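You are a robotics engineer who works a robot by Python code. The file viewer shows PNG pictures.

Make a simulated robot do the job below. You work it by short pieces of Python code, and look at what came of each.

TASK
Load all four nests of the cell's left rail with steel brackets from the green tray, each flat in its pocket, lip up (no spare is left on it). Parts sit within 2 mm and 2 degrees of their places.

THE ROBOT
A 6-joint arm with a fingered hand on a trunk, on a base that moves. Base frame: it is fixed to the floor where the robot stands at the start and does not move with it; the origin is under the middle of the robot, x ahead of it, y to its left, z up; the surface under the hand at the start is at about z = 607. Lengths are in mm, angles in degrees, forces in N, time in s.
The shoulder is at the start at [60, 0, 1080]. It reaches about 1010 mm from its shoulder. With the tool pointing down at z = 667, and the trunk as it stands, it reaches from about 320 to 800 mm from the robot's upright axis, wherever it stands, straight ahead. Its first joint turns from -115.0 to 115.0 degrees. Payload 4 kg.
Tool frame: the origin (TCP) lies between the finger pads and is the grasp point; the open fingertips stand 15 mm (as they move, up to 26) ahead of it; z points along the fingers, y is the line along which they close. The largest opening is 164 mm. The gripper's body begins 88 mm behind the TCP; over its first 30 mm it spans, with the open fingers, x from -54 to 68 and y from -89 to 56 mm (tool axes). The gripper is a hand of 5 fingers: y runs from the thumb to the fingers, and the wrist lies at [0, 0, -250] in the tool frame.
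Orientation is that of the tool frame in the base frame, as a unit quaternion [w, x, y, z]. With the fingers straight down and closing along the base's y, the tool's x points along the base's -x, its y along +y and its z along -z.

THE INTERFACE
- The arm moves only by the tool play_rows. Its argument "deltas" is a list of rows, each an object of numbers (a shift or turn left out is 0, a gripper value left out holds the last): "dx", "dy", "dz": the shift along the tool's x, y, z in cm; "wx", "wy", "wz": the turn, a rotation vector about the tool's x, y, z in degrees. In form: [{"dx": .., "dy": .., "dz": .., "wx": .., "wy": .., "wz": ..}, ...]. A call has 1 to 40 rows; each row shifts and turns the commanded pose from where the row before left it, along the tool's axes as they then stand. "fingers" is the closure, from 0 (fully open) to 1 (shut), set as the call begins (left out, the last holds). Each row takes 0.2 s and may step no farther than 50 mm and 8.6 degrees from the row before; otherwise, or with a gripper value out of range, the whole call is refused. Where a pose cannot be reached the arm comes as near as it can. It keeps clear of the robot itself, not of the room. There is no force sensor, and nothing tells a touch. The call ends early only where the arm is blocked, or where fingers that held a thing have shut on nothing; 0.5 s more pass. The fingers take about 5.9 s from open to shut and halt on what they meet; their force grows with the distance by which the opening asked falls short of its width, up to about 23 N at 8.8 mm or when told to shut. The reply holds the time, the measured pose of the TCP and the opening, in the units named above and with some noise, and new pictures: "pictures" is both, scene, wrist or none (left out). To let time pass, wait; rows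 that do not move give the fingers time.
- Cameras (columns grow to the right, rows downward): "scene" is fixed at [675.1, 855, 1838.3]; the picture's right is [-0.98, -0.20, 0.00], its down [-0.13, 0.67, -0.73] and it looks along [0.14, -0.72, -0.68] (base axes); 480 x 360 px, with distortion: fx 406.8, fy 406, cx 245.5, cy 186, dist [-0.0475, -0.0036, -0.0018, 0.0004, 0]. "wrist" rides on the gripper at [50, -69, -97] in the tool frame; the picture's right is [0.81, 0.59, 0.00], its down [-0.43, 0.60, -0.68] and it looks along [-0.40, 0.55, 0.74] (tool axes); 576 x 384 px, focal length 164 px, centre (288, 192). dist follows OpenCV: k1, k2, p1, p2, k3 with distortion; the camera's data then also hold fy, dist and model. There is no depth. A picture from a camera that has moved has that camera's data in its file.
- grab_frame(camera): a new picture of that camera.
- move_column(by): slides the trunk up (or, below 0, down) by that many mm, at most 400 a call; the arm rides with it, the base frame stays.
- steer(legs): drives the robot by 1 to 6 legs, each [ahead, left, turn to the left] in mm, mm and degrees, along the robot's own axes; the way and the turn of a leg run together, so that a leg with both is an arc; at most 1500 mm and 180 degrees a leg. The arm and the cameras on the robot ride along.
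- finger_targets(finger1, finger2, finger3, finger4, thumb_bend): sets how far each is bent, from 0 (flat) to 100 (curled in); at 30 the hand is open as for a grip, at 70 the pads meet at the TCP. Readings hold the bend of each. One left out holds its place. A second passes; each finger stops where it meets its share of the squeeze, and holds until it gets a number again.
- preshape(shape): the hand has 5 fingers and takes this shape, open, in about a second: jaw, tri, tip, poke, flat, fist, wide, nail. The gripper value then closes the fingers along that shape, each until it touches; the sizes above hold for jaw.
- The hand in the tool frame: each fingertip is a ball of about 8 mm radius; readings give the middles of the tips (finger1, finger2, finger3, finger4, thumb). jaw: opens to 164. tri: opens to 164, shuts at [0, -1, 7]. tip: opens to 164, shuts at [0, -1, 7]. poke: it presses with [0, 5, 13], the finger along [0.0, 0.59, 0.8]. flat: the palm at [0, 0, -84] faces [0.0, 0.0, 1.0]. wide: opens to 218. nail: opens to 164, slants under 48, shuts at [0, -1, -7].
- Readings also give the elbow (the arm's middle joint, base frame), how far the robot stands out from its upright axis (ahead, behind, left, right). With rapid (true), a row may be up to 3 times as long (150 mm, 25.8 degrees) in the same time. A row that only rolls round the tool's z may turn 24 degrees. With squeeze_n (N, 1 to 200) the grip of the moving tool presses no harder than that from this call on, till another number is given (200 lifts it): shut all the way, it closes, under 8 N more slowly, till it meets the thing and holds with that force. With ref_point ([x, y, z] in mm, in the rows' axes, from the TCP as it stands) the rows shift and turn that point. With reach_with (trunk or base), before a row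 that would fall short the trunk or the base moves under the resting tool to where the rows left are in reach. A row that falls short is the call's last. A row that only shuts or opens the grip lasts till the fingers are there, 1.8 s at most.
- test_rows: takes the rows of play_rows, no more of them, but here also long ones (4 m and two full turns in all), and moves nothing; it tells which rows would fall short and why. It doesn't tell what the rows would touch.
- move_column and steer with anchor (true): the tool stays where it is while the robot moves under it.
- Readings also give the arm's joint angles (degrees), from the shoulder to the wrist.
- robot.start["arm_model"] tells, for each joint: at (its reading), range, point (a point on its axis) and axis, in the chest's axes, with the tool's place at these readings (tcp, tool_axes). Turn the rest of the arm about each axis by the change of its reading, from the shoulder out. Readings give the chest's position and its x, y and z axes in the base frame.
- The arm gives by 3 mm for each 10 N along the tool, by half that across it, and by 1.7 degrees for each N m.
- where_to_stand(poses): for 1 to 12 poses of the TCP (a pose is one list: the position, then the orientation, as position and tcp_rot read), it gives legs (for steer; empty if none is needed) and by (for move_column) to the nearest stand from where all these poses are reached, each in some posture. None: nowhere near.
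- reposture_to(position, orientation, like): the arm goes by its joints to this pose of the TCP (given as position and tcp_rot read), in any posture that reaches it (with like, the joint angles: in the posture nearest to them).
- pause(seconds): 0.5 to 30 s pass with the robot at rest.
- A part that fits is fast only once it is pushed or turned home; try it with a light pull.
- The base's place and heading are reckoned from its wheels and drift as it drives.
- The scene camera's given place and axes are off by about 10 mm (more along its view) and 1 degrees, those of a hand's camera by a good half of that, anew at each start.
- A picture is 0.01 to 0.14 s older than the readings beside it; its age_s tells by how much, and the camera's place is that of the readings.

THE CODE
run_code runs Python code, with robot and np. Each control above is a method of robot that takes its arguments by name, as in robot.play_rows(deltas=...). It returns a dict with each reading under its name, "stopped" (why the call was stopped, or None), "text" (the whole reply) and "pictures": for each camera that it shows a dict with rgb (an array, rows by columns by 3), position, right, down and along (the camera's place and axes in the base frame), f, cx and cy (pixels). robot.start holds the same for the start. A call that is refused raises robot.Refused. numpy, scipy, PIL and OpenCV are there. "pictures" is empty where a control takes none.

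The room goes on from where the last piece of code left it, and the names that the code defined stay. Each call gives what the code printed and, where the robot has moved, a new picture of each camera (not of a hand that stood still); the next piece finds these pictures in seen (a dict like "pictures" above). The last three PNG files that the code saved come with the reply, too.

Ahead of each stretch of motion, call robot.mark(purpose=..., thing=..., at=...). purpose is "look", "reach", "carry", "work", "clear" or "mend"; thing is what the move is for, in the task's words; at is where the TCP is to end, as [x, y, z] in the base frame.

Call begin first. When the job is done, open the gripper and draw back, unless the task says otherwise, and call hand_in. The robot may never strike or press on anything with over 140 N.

Request:
begin()

```text
The code runs in /workdir/runs/start0.
t: 0.0
position: [460.7, -216.2, 1109.7]
tcp_rot: [-0.001, 0.0, 1.0, 0.0]
grip_width: 164.1
shape: jaw
bend: [30.0, 30.0, 30.0, 30.0, 30.0]
fingertips: [[84.8, -28.0, 7.4], [52.9, 73.1, 6.9], [-53.3, 72.8, 7.0], [-83.9, -28.5, 7.3], [-0.1, -90.2, 7.0]]
joint angles: [28.3, 2.5, 0.0, 103.0, 0.0, 74.5, -118.3]
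elbow: [107.5, -24.9, 1430.5]
trunk travel left (down, up): [-608.0, 382.0]
robot x, y, heading: [1.8, -0.5, 0.1]
stands out: [558.0, 308.0, 308.0, 314.0]
chest position: [0.6, 0.6, 1079.9]
chest axes: [[1.0, 0.0, -0.0008], [0.0, 1.0, -0.0002], [0.0008, 0.0002, 1.0]]
at 0 s; pictures: scene, wrist
```

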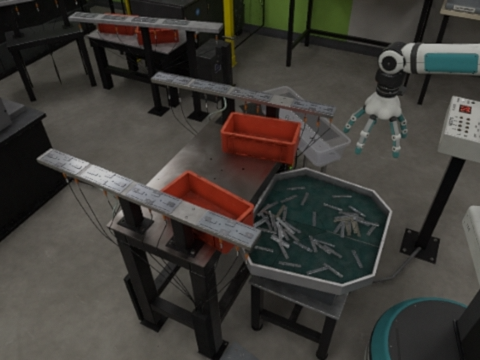

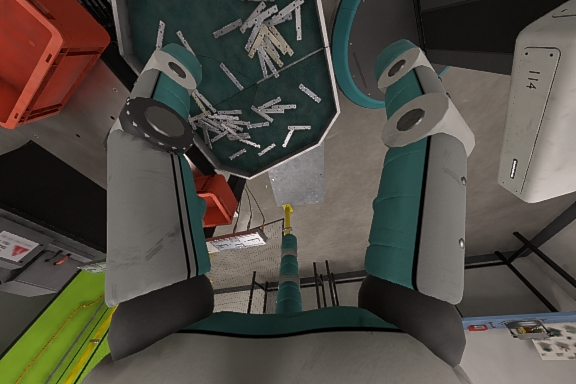

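```python
import cv2, json
from PIL import Image
s=robot.start
for k,v in s.items():
    if k not in('pictures',): print(k, v)
for c,p in s['pictures'].items():
    print(c,{k:(v if k!='rgb' else v.shape) for k,v in p.items()})
def save(img,name,scale=1,box=None):
    if box: img=img[box[1]:box[3],box[0]:box[2]]
    img=cv2.resize(np.ascontiguousarray(img),None,fx=scale,fy=scale,interpolation=cv2.INTER_CUBIC)
    Image.fromarray(img).save(name)
save(s['pictures']['scene']['rgb'],'a.png',3)
save(s['pictures']['wrist']['rgb'],'b.png',2.5)
```

```text
stopped None
text t: 0.0
position: [460.7, -216.2, 1109.7]
tcp_rot: [-0.001, 0.0, 1.0, 0.0]
grip_width: 164.1
shape: jaw
bend: [30.0, 30.0, 30.0, 30.0, 30.0]
fingertips: [[84.8, -28.0, 7.4], [52.9, 73.1, 6.9], [-53.3, 72.8, 7.0], [-83.9, -28.5, 7.3], [-0.1, -90.2, 7.0]]
joint angles: [28.3, 2.5, 0.0, 103.0, 0.0, 74.5, -118.3]
elbow: [107.5, -24.9, 1430.5]
trunk travel left (down, up): [-608.0, 382.0]
robot x, y, heading: [1.8, -0.5, 0.1]
stands out: [558.0, 308.0, 308.0, 314.0]
chest position: [0.6, 0.6, 1079.9]
chest axes: [[1.0, 0.0, -0.0008], [0.0, 1.0, -0.0002], [0.0008, 0.0002, 1.0]]
t 0.0
position [460.7, -216.2, 1109.7]
tcp_rot [-0.001, 0.0, 1.0, 0.0]
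grip_width 164.1
shape jaw
bend [30.0, 30.0, 30.0, 30.0, 30.0]
fingertips [[84.8, -28.0, 7.4], [52.9, 73.1, 6.9], [-53.3, 72.8, 7.0], [-83.9, -28.5, 7.3], [-0.1, -90.2, 7.0]]
joint angles [28.3, 2.5, 0.0, 103.0, 0.0, 74.5, -118.3]
elbow [107.5, -24.9, 1430.5]
trunk travel left (down, up) [-608.0, 382.0]
robot x, y, heading [1.8, -0.5, 0.1]
stands out [558.0, 308.0, 308.0, 314.0]
chest position [0.6, 0.6, 1079.9]
chest axes [[1.0, 0.0, -0.0008], [0.0, 1.0, -0.0002], [0.0008, 0.0002, 1.0]]
arm_model {'at': [28.28, 2.52, 0.0, 103.03, -0.01, 74.45, -118.28], 'range': [[-112.0, 112.0], [-18.0, 155.0], [0.0, 0.0], [2.0, 147.0], [-164.0, 164.0], [-81.0, 81.0], [-172.0, 172.0]], 'point': [[59.2, -0.2, -99.6], [59.2, -0.2, 0.4], [63.2, -2.5, 106.1], [106.8, -26.1, 351.1], [225.7, -90.1, 354.1], [459.0, -215.6, 280.5], [459.0, -215.5, 210.5]], 'axis': [[0.0008, 0.0002, -1.0], [0.4739, 0.8806, 0.0006], [0.0, 0.0, 0.0], [0.4739, 0.8806, 0.0006], [0.8486, -0.4565, -0.2675], [0.4738, 0.8806, 0.0005], [0.0007, 0.0001, -1.0]], 'slides': [False, False, False, False, False, False, False], 'tcp': [459.2, -215.5, 30.5], 'tool_axes': [[-1.0, 0.0, -0.0007], [0.0, 1.0, 0.0001], [0.0007, 0.0001, -1.0]]}
scene {'position': array([ 675.1,  855. , 1838.3]), 'right': array([-0.9806, -0.1959,  0.    ]), 'down': array([-0.134 ,  0.6705, -0.7297]), 'along': array([ 0.1429, -0.7155, -0.6838]), 'f': 406.8, 'cx': 245.5, 'cy': 186.0, 'fy': 406.0, 'dist': array([-0.0475, -0.0036, -0.0018,  0.0004,  0.    ]), 'model': 'radial', 'age_s': 0.119, 'rgb': (360, 480, 3)}
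wrist {'position': array([ 411.7, -284. , 1206.2]), 'right': array([-8.087e-01,  5.881e-01,  5.000e-04]), 'down': array([0.4329, 0.5947, 0.6774]), 'along': array([ 0.3981,  0.548 , -0.7356]), 'f': 164.1, 'cx': 288.0, 'cy': 192.0, 'age_s': 0.119, 'rgb': (384, 576, 3)}
at 0 s; pictures: a.png, b.png
```

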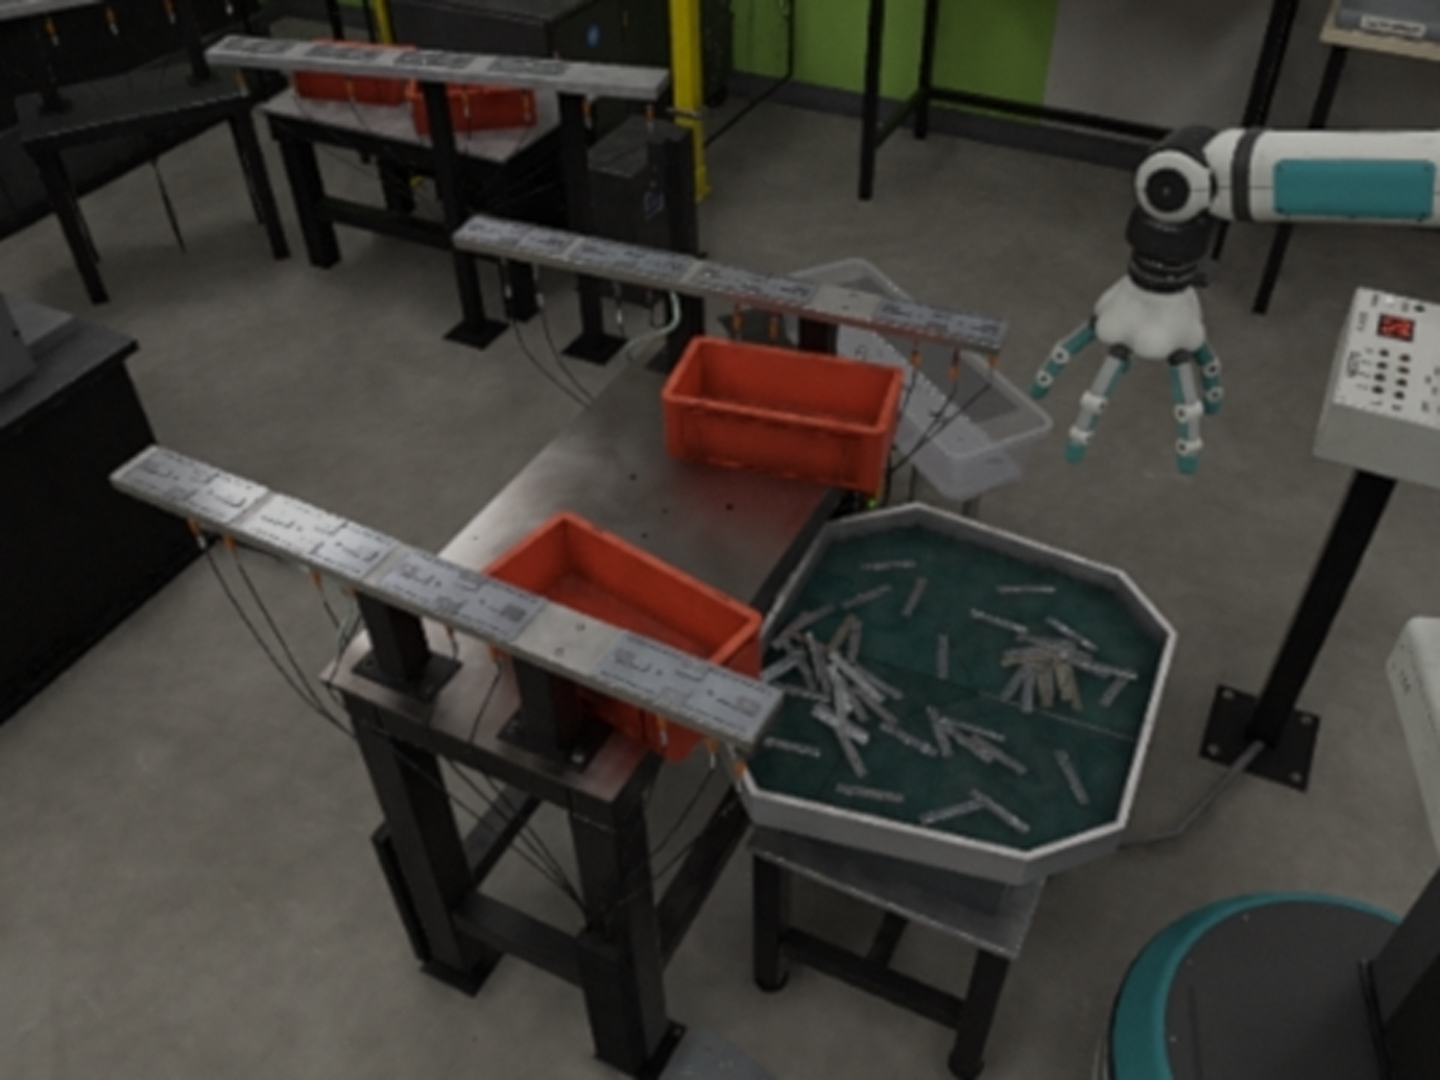

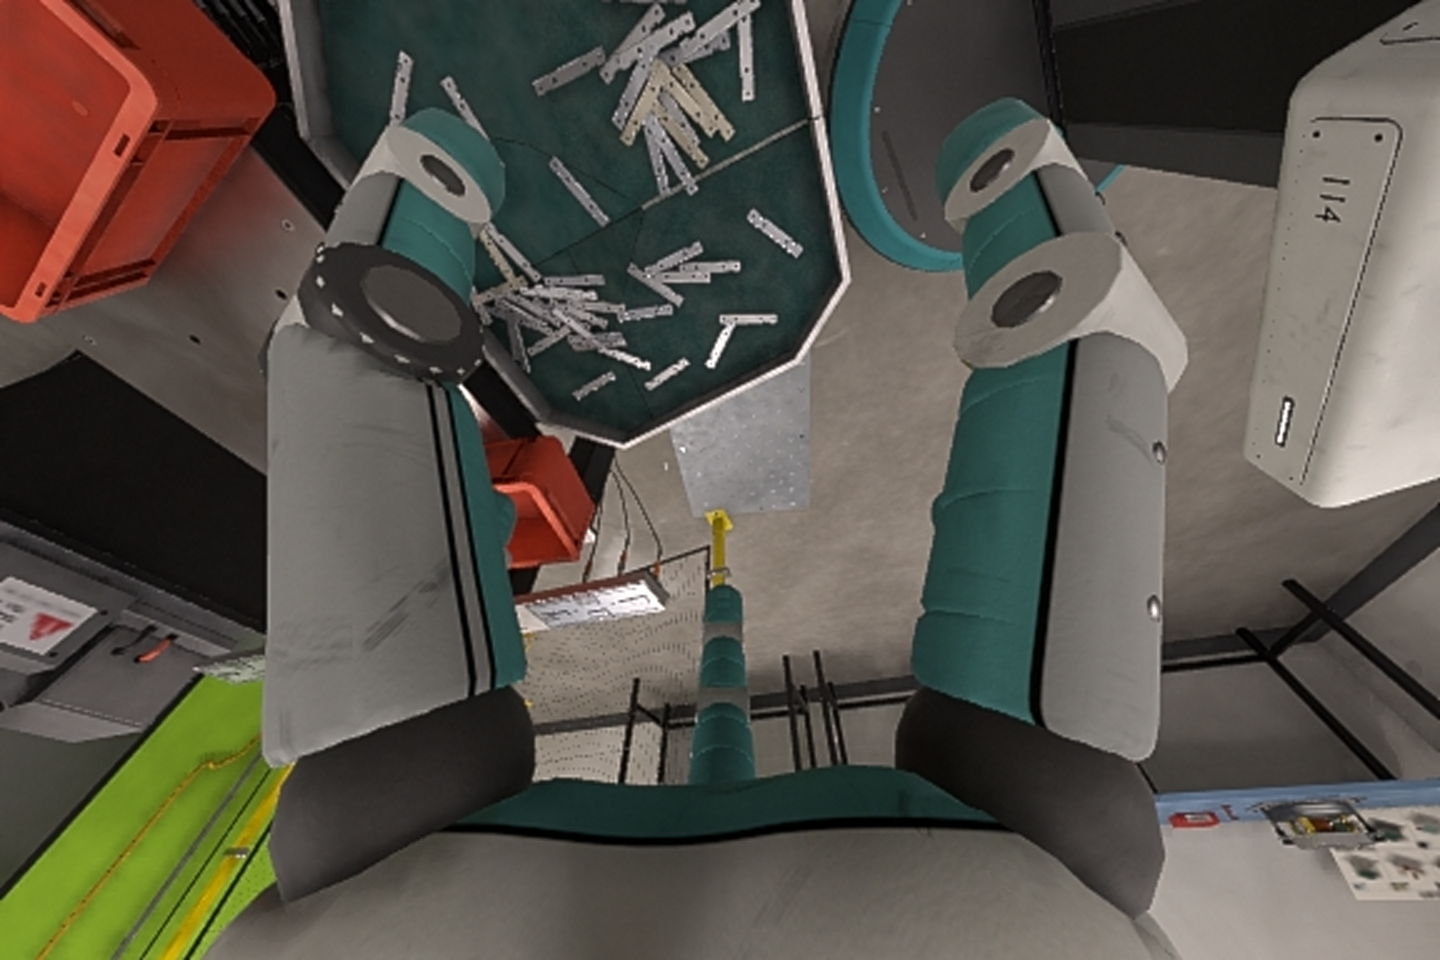

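```python
from scipy.spatial.transform import Rotation as Rot
def grab(cam,n=6):
    ims=[];p=None;ps=[]
    for i in range(n):
        r=robot.grab_frame(camera=cam); p=r['pictures'][cam]; ims.append(p['rgb'].astype(np.float32)); ps.append(p)
    p=dict(p); p['f32']=np.mean(ims,0); p['rgb']=np.clip(p['f32']+.5,0,255).astype(np.uint8)
    for k in('position','right','down','along'): p[k]=np.mean([np.array(q[k],float) for q in ps],0)
    return p
r=robot.grab_frame(camera='scene'); print(r['text'])
S0=grab('scene',12); W0=grab('wrist',8)
def ray(p,u,v):
    if 'dist' in p and p['dist'] is not None:
        K=np.array([[p['f'],0,p['cx']],[0,p.get('fy',p['f']),p['cy']],[0,0,1]])
        x,y=cv2.undistortPoints(np.array([[[u,v]]],float),K,np.array(p['dist'],float))[0,0]
    else: x,y=(u-p['cx'])/p['f'],(v-p['cy'])/p['f']
    d=np.array(p['along'])+x*np.array(p['right'])+y*np.array(p['down'])
    return np.array(p['position'],float),d/np.linalg.norm(d)
def onz(p,u,v,z):
    o,d=ray(p,u,v); return o+d*(z-o[2])/d[2]
def proj(p,X):
    X=np.atleast_2d(X).astype(float)-p['position']
    c=np.c_[X@p['right'],X@p['down'],X@p['along']]
    if 'dist' in p and p['dist'] is not None:
        K=np.array([[p['f'],0,p['cx']],[0,p.get('fy',p['f']),p['cy']],[0,0,1]])
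        return cv2.projectPoints(c,np.zeros(3),np.zeros(3),K,np.array(p['dist'],float))[0][:,0]
    return np.c_[p['cx']+p['f']*c[:,0]/c[:,2],p['cy']+p['f']*c[:,1]/c[:,2]]
def tri(*rays):
    A=np.zeros((3,3));b=np.zeros(3)
    for o,d in rays:
        M=np.eye(3)-np.outer(d,d);A+=M;b+=M@o
    X=np.linalg.solve(A,b)
    return X,[float(np.linalg.norm(np.cross(X-o,d))) for o,d in rays]
save(S0['rgb'],'a.png',6,(30,135,275,265))
save(S0['rgb'],'b.png',7,(145,60,345,130))
save(S0['rgb'],'c.png',8,(235,160,400,300))
print(robot.grab_frame(camera='scene')['text'])
```

```text
taken
taken
at 0 s; pictures: a.png, b.png, c.png
```

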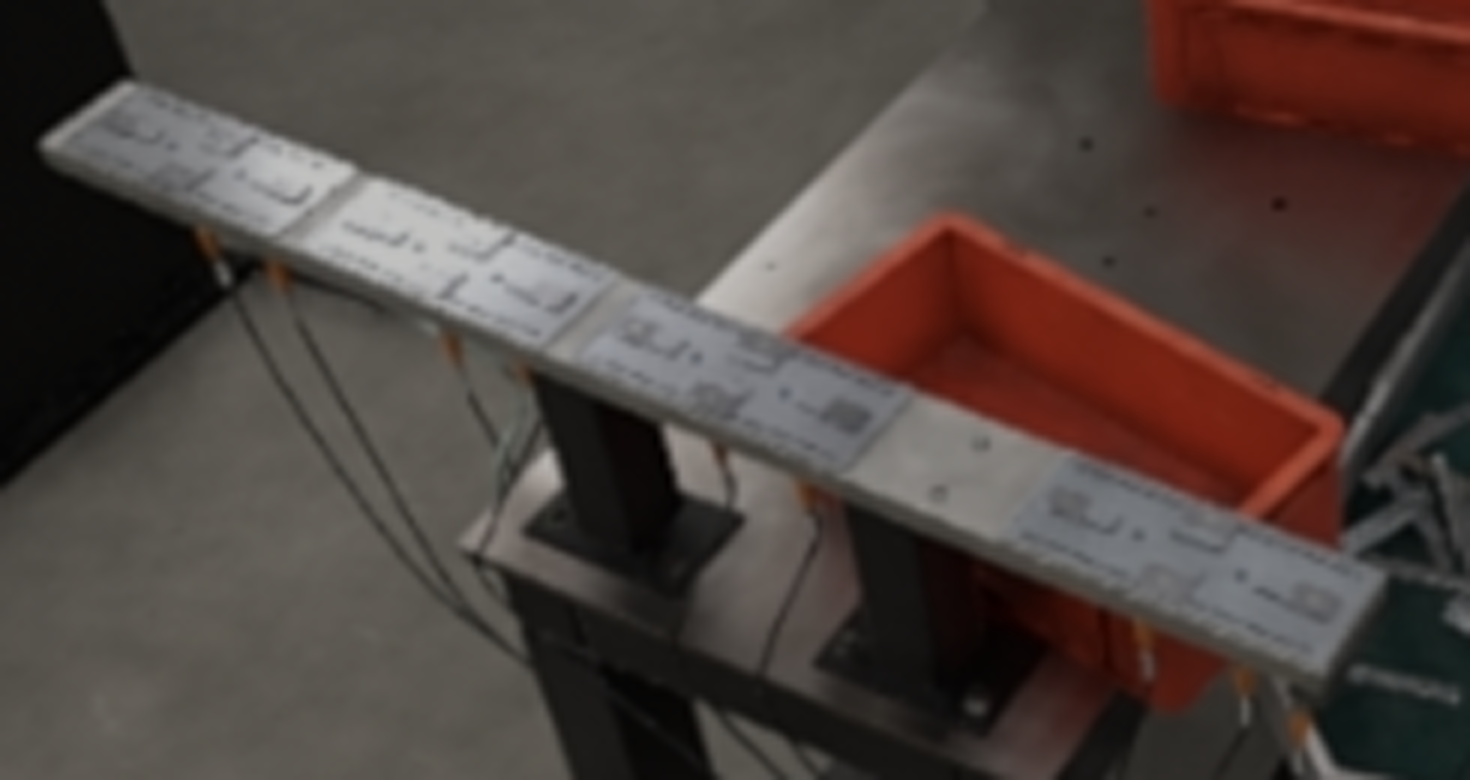

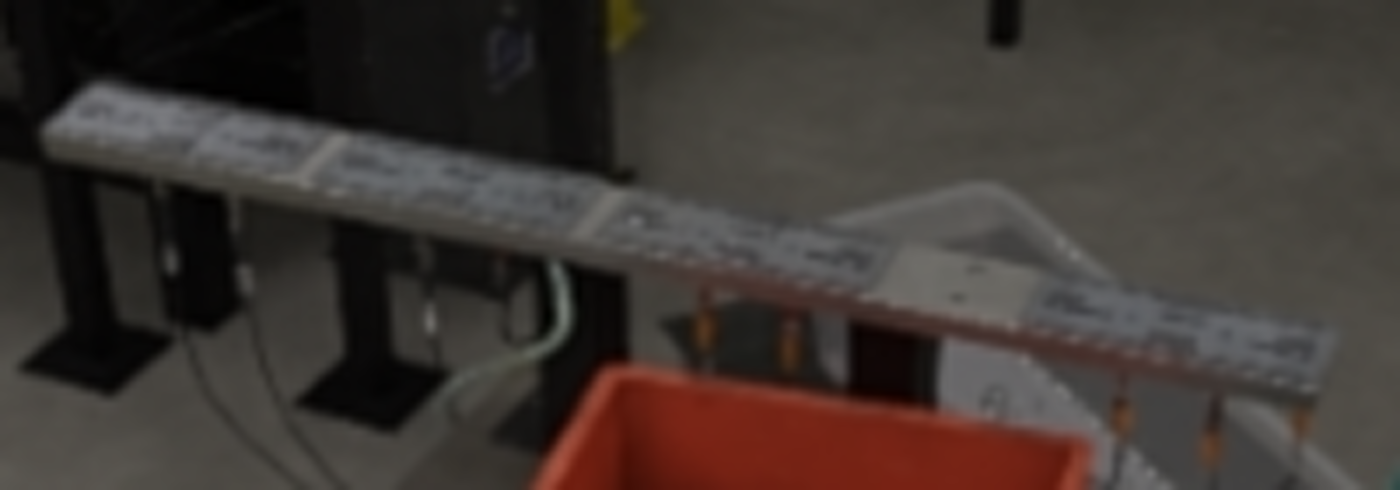

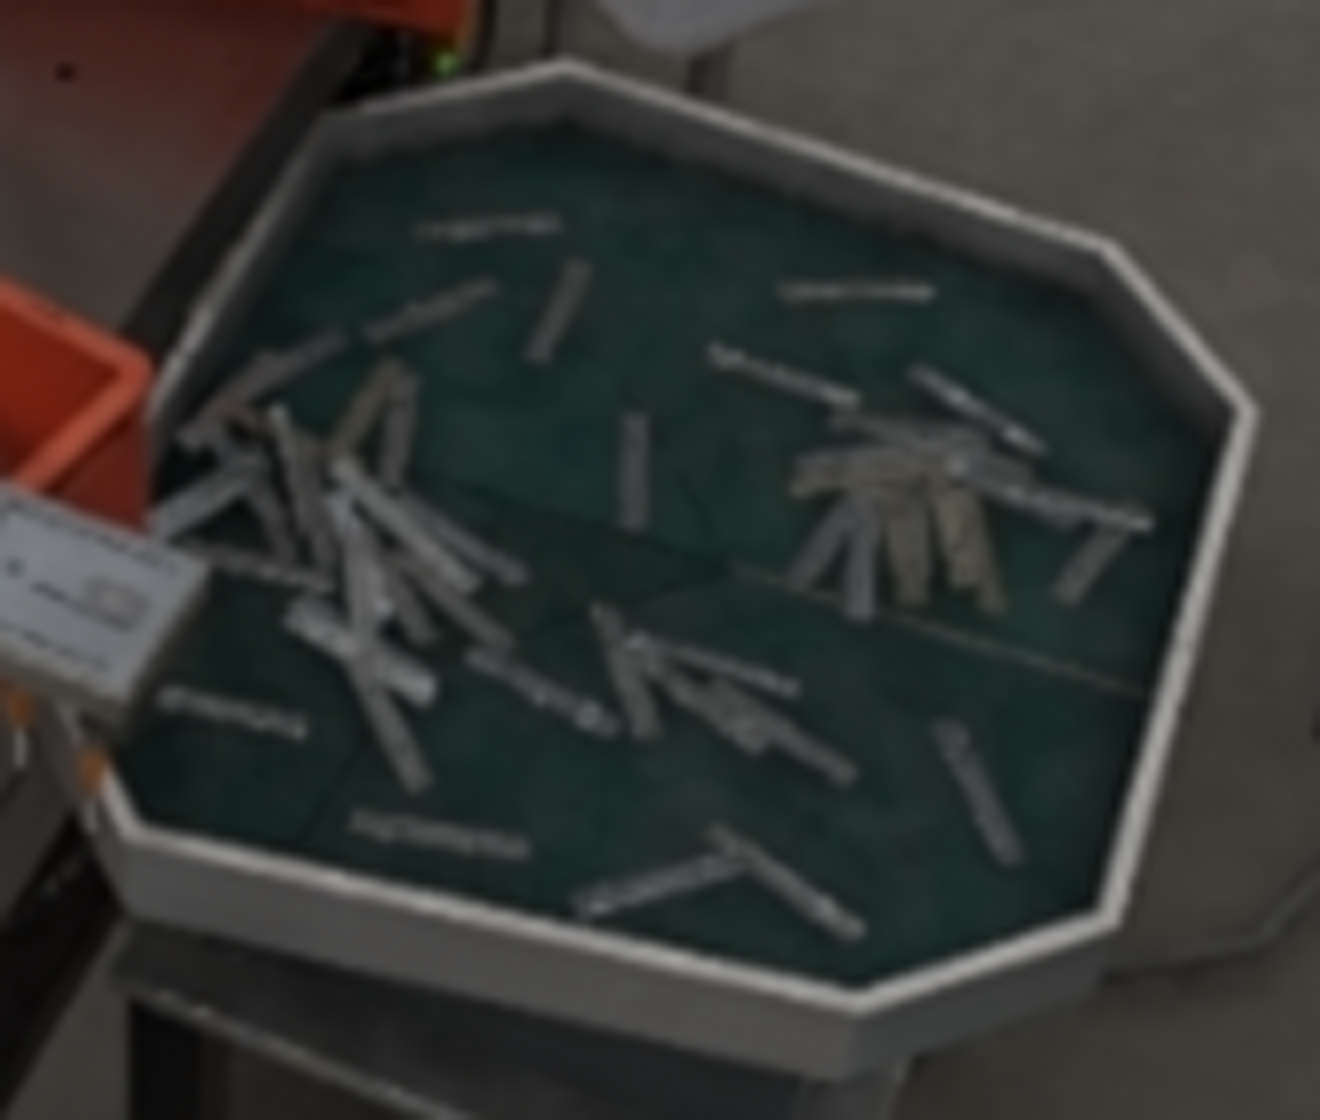

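```python
save(W0['rgb'],'a.png',6,(110,0,350,185))
save(W0['rgb'],'b.png',14,(195,215,285,265))
def sc(x,y): return (235+(x+.5)/8-.5,160+(y+.5)/8-.5)
for n,a,b in [('A',(635,412),(632,528)),('B',(582,262),(537,360)),('C',(945,725),(1012,862)),('D',(782,293),(935,291)),('E',(415,232),(562,222)),('F',(368,335),(497,286)),('G',(350,822),(528,848)),('H',(160,695),(308,728)),('I',(710,352),(860,400))]:
    A=onz(S0,*sc(*a),609);B=onz(S0,*sc(*b),609)
    print(n,A.round(0),B.round(0),np.linalg.norm(A-B).round(1))
for uv in [(553/2.5,160/2.5),(605/2.5,222/2.5),(752/2.5,212/2.5),(799/2.5,253/2.5)]: print(onz(W0,*uv,609))
```

```text
A [ 623. -337.  609.] [ 619. -257.  609.] 80.8
B [ 660. -444.  609.] [ 677. -365.  609.] 81.0
C [ 463. -160.  609.] [432. -86. 609.] 80.6
D [ 552. -441.  609.] [ 471. -459.  609.] 83.2
E [ 752. -450.  609.] [ 674. -474.  609.] 82.0
F [ 767. -366.  609.] [ 704. -417.  609.] 81.0
G [732. -50. 609.] [650. -52. 609.] 82.1
H [ 832. -106.  609.] [ 760. -101.  609.] 72.5
I [ 588. -389.  609.] [ 509. -369.  609.] 81.6
[ 595.76075646 -357.34970625  609.        ]
[ 592.92855011 -279.29752236  609.        ]
[ 438.1737787  -179.88805643  609.        ]
[ 413.22728349 -105.32910306  609.        ]
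at 0 s; pictures: a.png, b.png
```

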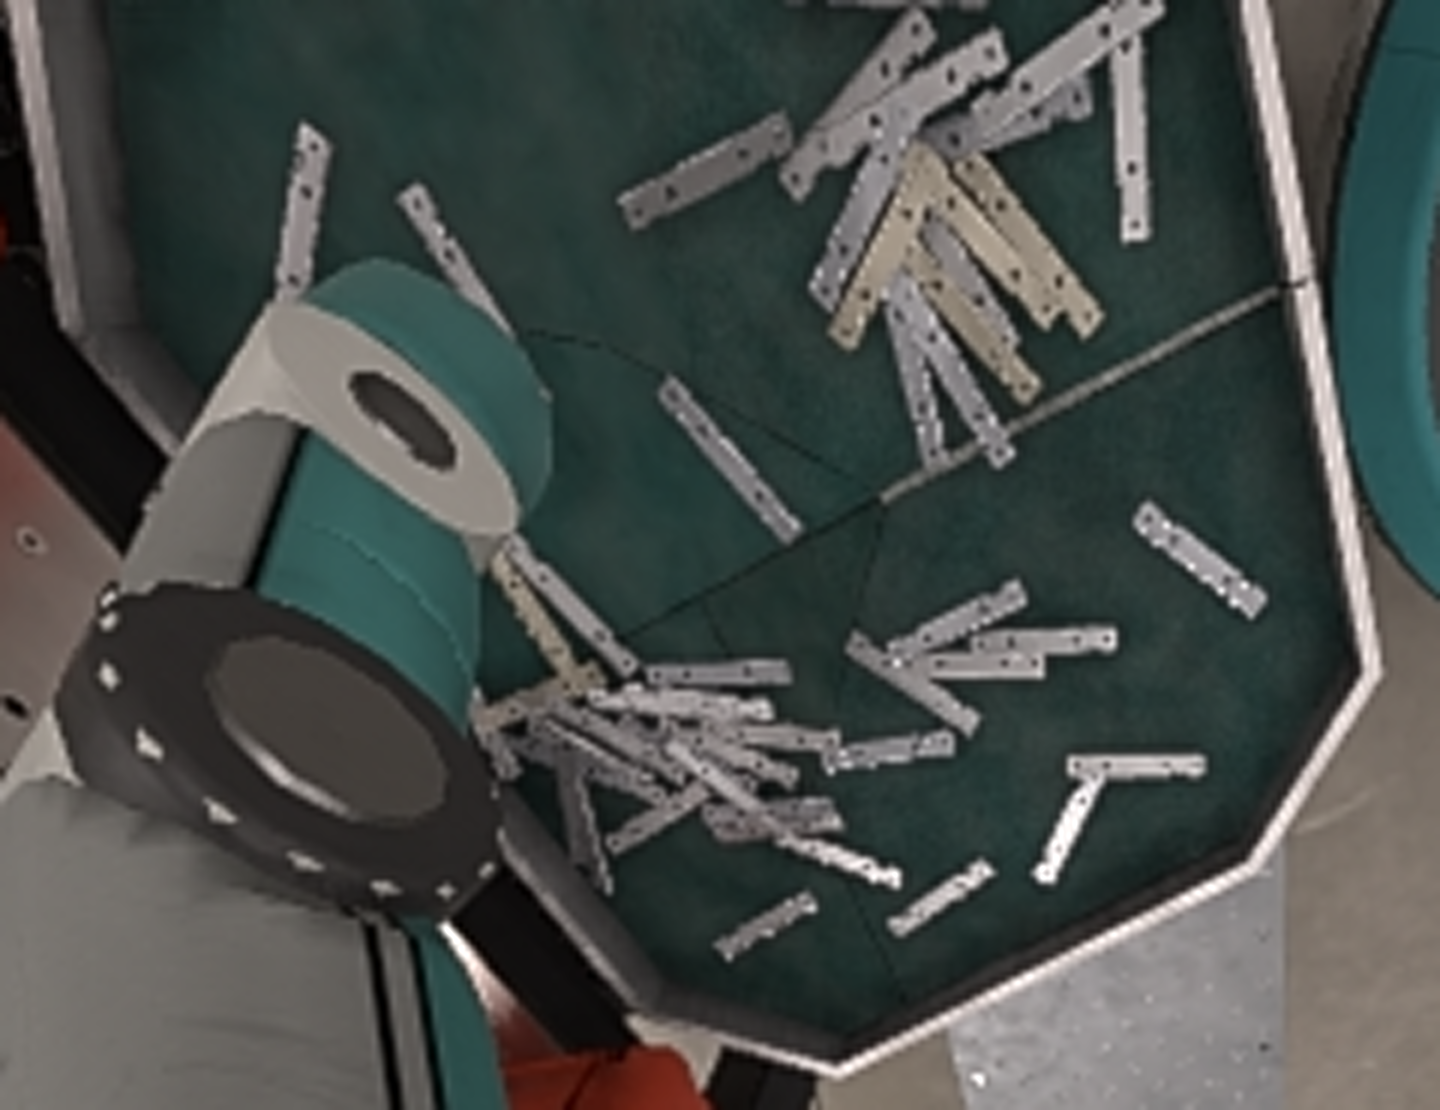

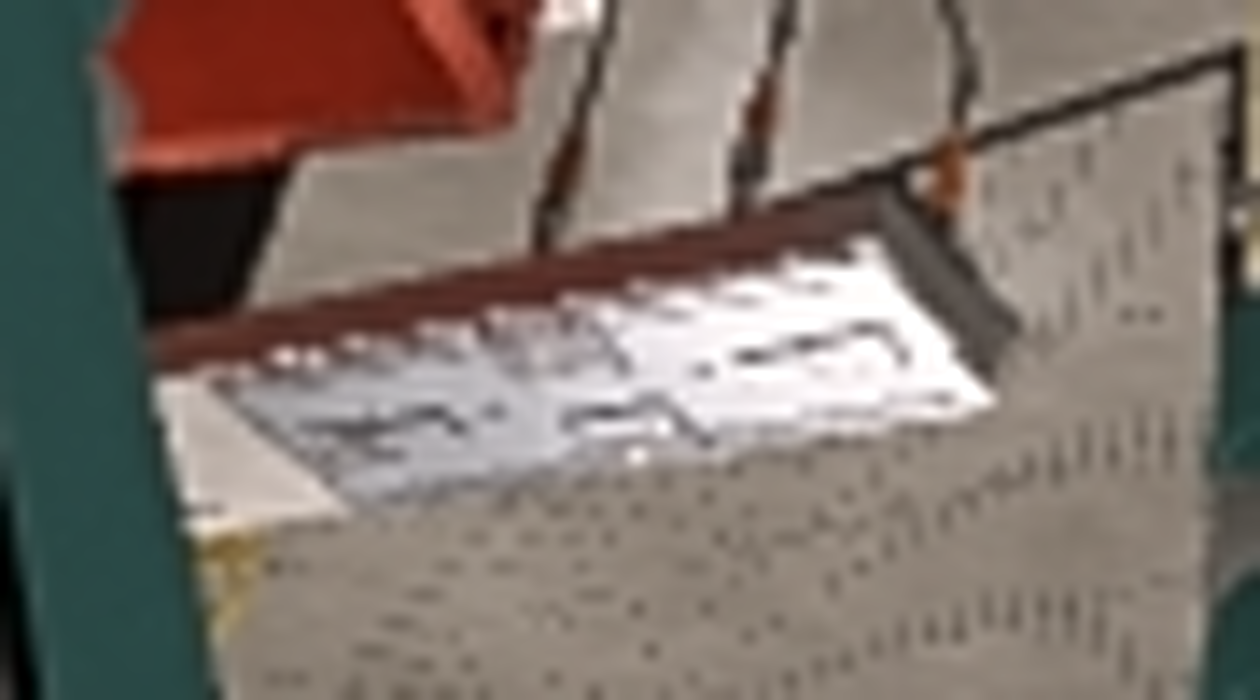

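```python
from scipy.optimize import least_squares
def cz(x,y,box,s): return (box[0]+(x+.5)/s-.5,box[1]+(y+.5)/s-.5)
wa=lambda x,y:cz(x,y,(110,0),6); wb=lambda x,y:cz(x,y,(195,215),14); sa=lambda x,y:cz(x,y,(30,135),6)
pairs=[(sc(635,412),wa(665,383),609),(sc(632,528),wa(795,535),609),(sc(945,725),wa(1140,512),609),(sc(1012,862),wa(1260,608),609),
(sc(350,822),wa(892,928),None),(sc(710,352),wa(625,215),609),(sc(860,400),wa(790,128),609),(sc(582,262),wa(408,190),609),(sc(562,222),wa(316,132),609),
(sc(528,848),wa(990,868),609),(sc(860,935),wa(1207,766),609),(sc(578,908),wa(1043,882),609),(sc(308,728),wa(815,900),609),
(sc(1110,918),wa(1372,668),None),(sc(858,1000),wa(1252,868),None),(sc(128,828),wa(838,1072),None),
(sa(1388,575),wb(875,240),None),(sa(1322,675),wb(995,403),None),(sa(1068,455),wb(205,378),None),(sa(1003,540),wb(352,512),None)]
def adj(p,x):
    q=dict(p);R=Rot.from_rotvec(np.radians(x[:3]))
    for k in('right','down','along'): q[k]=R.apply(p[k])
    q['position']=p['position']+x[3:6]; return q
def res(x):
    q=adj(S0,x[:6]);w=adj(W0,x[6:]);o=[]
    for a,b,z in pairs:
        X,_=tri(ray(q,*a),ray(w,*b))
        o+=list(proj(q,X)[0]-a)+list(proj(w,X)[0]-b)
        if z: o.append((X[2]-z)/4)
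    return np.r_[np.array(o)/.5,x[:3]/.7,x[3:6]/8,x[6:9]/.4,x[9:]/4]
f=least_squares(res,np.zeros(12),loss='soft_l1');print(f.x.round(2),f.cost)
S0a=adj(S0,f.x[:6]);W0a=adj(W0,f.x[6:])
for a,b,z in pairs:
    X,e=tri(ray(S0a,*a),ray(W0a,*b));print(X.round(0),np.round(e,1))
```

```text
[ -0.15  -0.12  -0.99  -4.45 -13.44   1.59   0.05  -0.04   0.07   1.
   1.9    3.44] 12.416759980255474
[ 600. -358.  608.] [0.7 0.7]
[ 597. -277.  608.] [1. 1.]
[ 443. -178.  607.] [0.3 0.3]
[ 413. -102.  608.] [0.7 0.7]
[715. -74. 605.] [0. 0.]
[ 565. -405.  613.] [0.2 0.2]
[ 486. -380.  616.] [0.1 0.1]
[ 636. -466.  609.] [0. 0.]
[ 650. -498.  608.] [1.1 1.1]
[632. -71. 608.] [0.9 0.9]
[482. -46. 612.] [0.3 0.3]
[608. -42. 609.] [0.6 0.6]
[ 741. -122.  609.] [0.5 0.5]
[379. -52. 643.] [0.6 0.6]
[487.  11. 645.] [0.1 0.1]
[810. -24. 643.] [1.5 1.5]
[771.  35. 898.] [0.7 0.7]
[793. 105. 900.] [0.2 0.2]
[952. -19. 898.] [0.2 0.2]
[971.  45. 900.] [2.3 2.3]
at 0 s; pictures: none, as the robot has not moved
```

```python
def ortho(p,c,ang,z,w,h,s,key='rgb'):
    # top view; picture right = direction ang, picture up = ang+90
    a=np.radians(ang);e1=np.array([np.cos(a),np.sin(a)]);e2=np.array([-np.sin(a),np.cos(a)])
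    W,H=int(w*s),int(h*s)
    U,V=np.meshgrid((np.arange(W)-W/2)/s,(H/2-np.arange(H))/s)
    XY=np.array(c[:2])+U[...,None]*e1+V[...,None]*e2
    X=np.c_[XY.reshape(-1,2),np.full(W*H,z)]-p['position']
    x=X@p['right'];y=X@p['down'];d=X@p['along'];x=x/d;y=y/d
    if p.get('dist') is not None:
        k1,k2,p1,p2,k3=p['dist'];r2=x*x+y*y;g=1+k1*r2+k2*r2**2
        x,y=x*g+2*p1*x*y+p2*(r2+2*x*x),y*g+p1*(r2+2*y*y)+2*p2*x*y
    u=p['cx']+p['f']*x;v=p['cy']+p.get('fy',p['f'])*y;u[d<0]=-99
    return cv2.remap(p[key],u.reshape(H,W).astype(np.float32),v.reshape(H,W).astype(np.float32),cv2.INTER_CUBIC)
for a in [(128,82),(42,148),(1388,575),(1322,675)]: print(onz(S0a,*sa(*a),899).round(0))
sb=lambda x,y:cz(x,y,(145,60),7)
for a in [(92,82),(45,128),(1335,330),(1320,388)]: print(onz(S0a,*sb(*a),899).round(0))
save(ortho(S0a,(1130,-40),-17.5,899,800,130,2),'a.png')
save(ortho(S0a,(750,-300),0,899,1700,1300,.8),'b.png')
save(ortho(S0a,(600,-280),0,608,600,650,2),'c.png')
for uv in [(470/3,985/3),(650/3,1075/3),(770/3,985/3),(968/3,1072/3),(1260/3,740/3),(1115/3,1060/3),(1280/3,895/3)]: print('floor',onz(S0a,*uv,0).round(0))
```

```text
[1623. -228.  899.]
[1641. -157.  899.]
[771.  35. 899.]
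[793. 104. 899.]
[1425. -889.  899.]
[1434. -820.  899.]
[ 562. -714.  899.]
[ 570. -647.  899.]
floor [1270.  -24.    0.]
floor [949.  68.   0.]
floor [ 792. -113.    0.]
floor [470. -23.   0.]
floor [ -55. -772.    0.]
floor [246. -80.   0.]
floor [ -47. -426.    0.]
at 0 s; pictures: a.png, b.png, c.png
```

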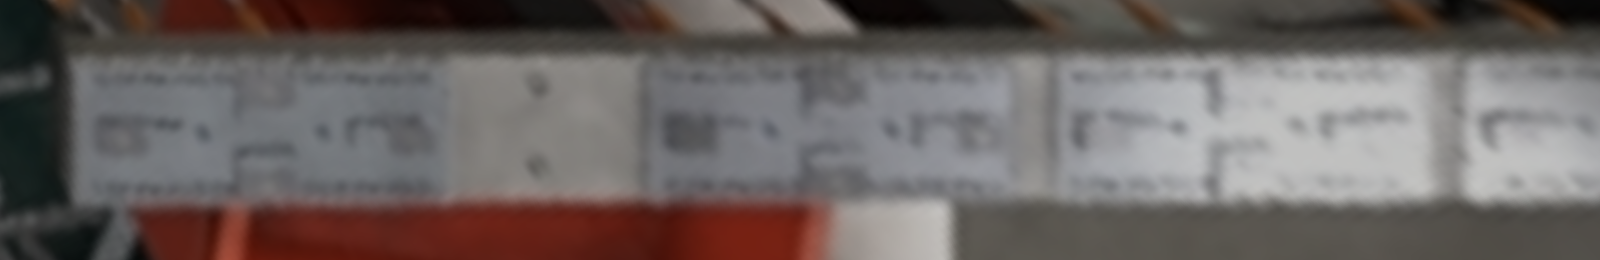

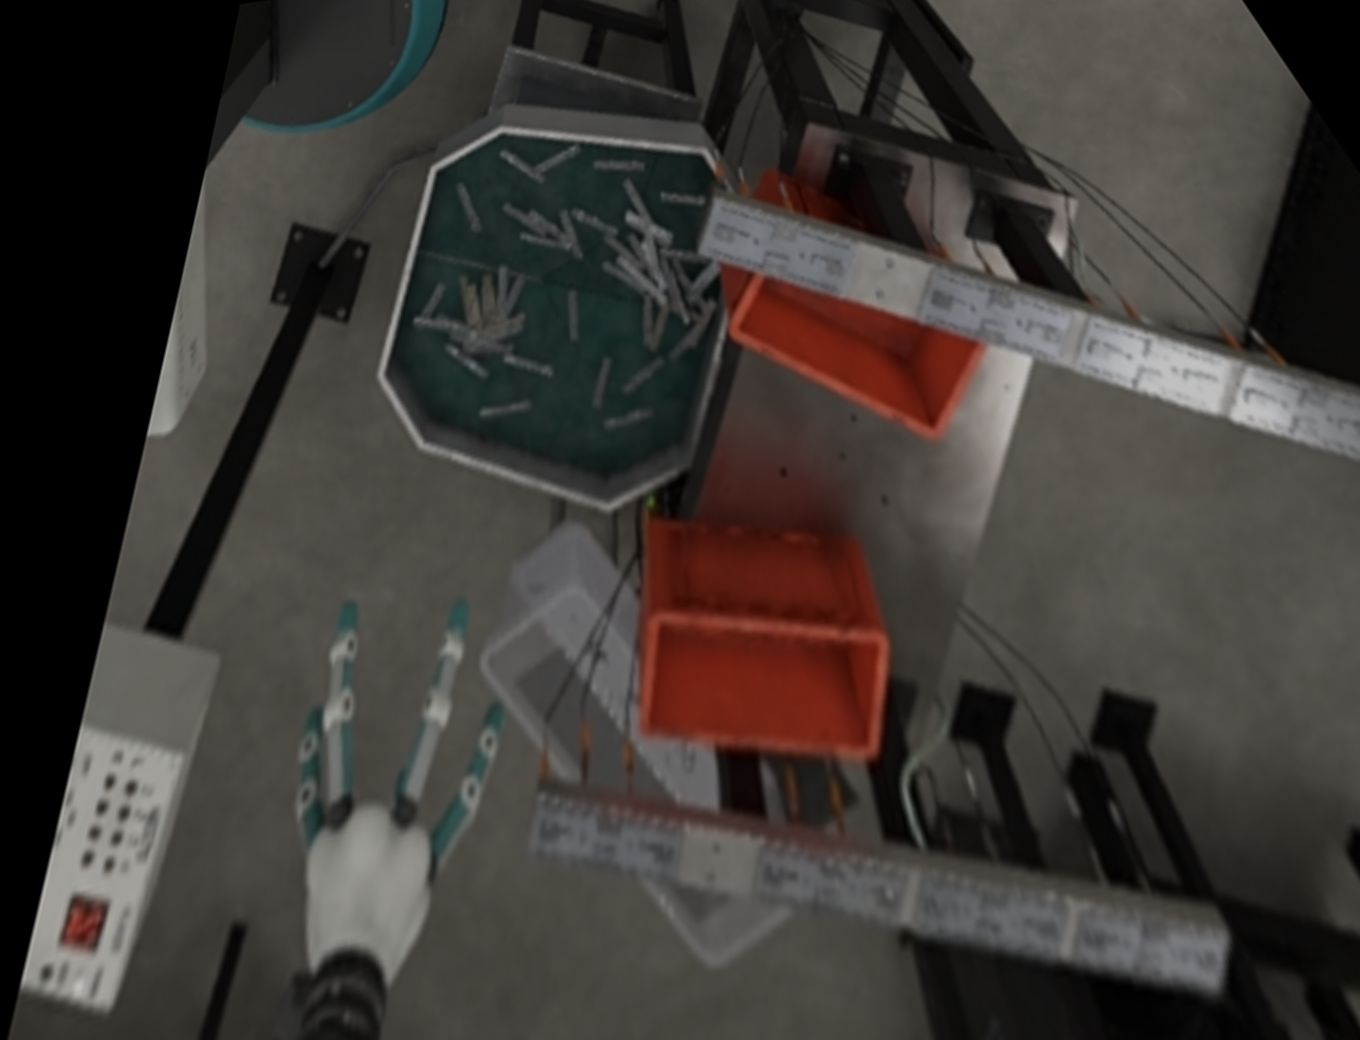

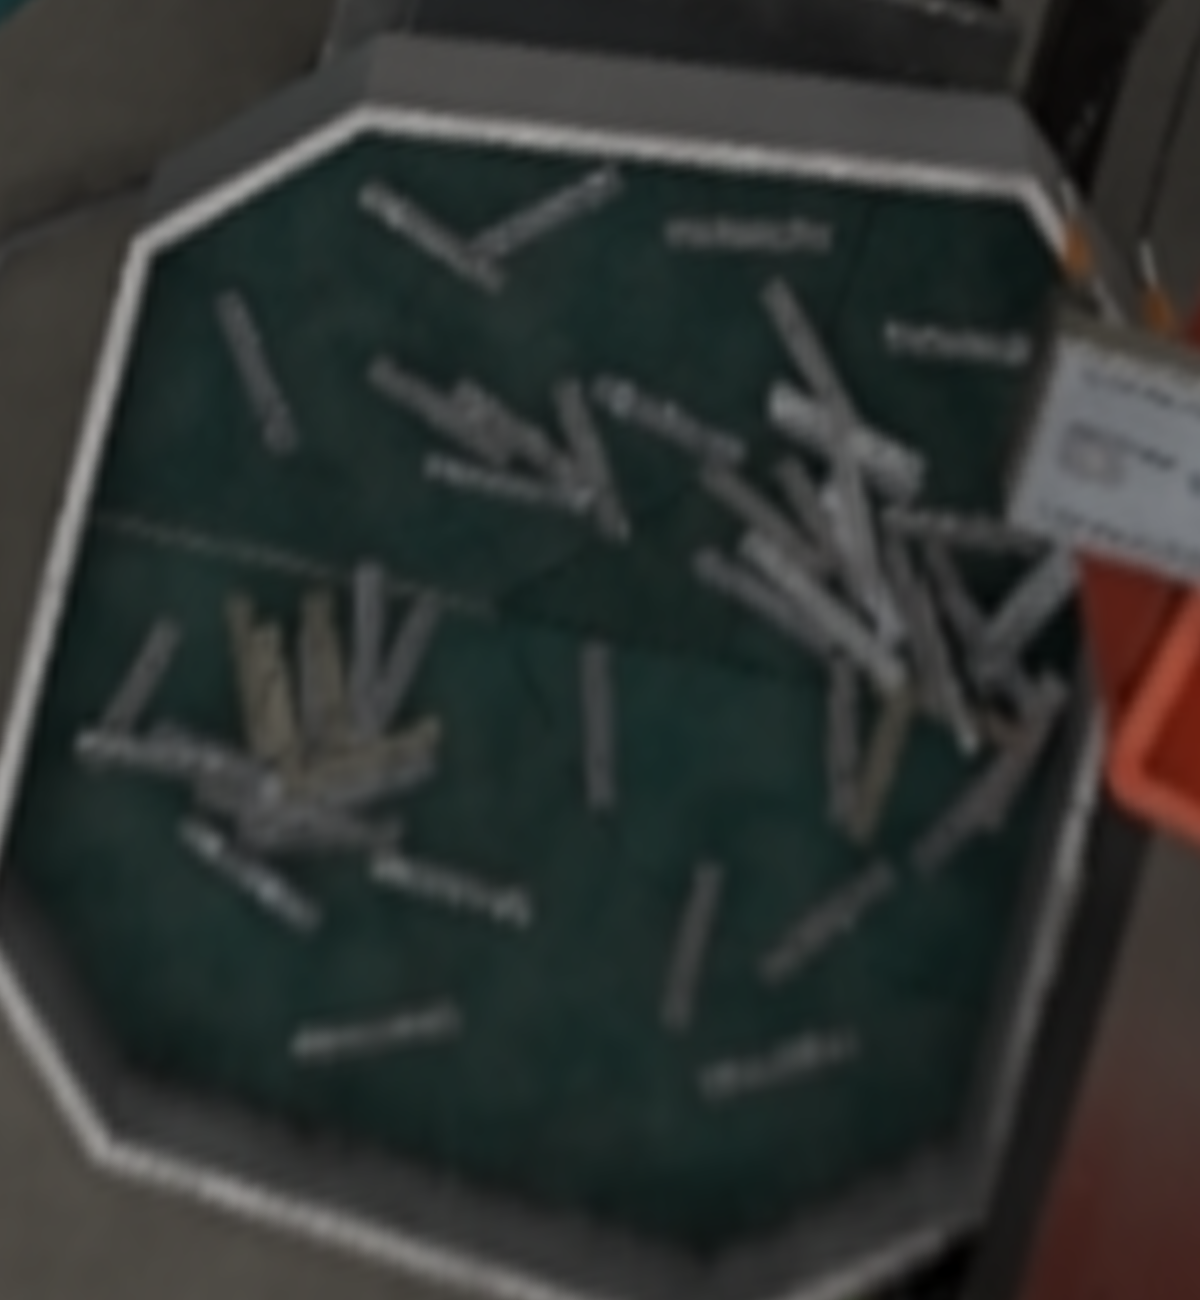

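```python
for n,uv in [('post',(718,520)),('plate',(695,517)),('plate',(808,508)),('plate',(672,430)),('plate',(810,350)),('fence',(708,547)),('fence',(660,562)),('fence',(530,725)),('legs',(637,680)),('legs',(787,657)),('legs',(817,652)),('legs',(832,685)),('legs',(1240,630)),('legs',(1288,582)),('wall',(880,672))]:
    print(n,onz(W0a,uv[0]/2.5,uv[1]/2.5,0).round(0))
a=ortho(W0a,(800,500),0,0,3000,2400,.4);b=ortho(S0a,(800,500),0,0,3000,2400,.4)
for im in(a,b):
    for x in range(-500,2301,500):
        for y in range(-500,1701,500):
            q=(int(600+(x-800)*.4),int(480-(y-500)*.4));cv2.circle(im,q,2,(255,255,0),-1);cv2.putText(im,f'{x},{y}',q,0,.35,(255,255,0))
save(a,'a.png');save(b,'b.png')
save(W0['rgb'],'c.png',8,(200,160,380,310))
```

```text
post [1216.  811.    0.]
plate [1286.  736.    0.]
plate [859. 975.   0.]
plate [1064.  322.    0.]
plate [519. 341.   0.]
fence [1367.  937.    0.]
fence [1629.  893.    0.]
fence [4191. 2036.    0.]
legs [2723. 1873.    0.]
legs [1649. 2185.    0.]
legs [1453. 2235.    0.]
legs [1613. 2794.    0.]
legs [-757. 3475.    0.]
legs [-903. 2946.    0.]
wall [1237. 2780.    0.]
at 0 s; pictures: a.png, b.png, c.png
```

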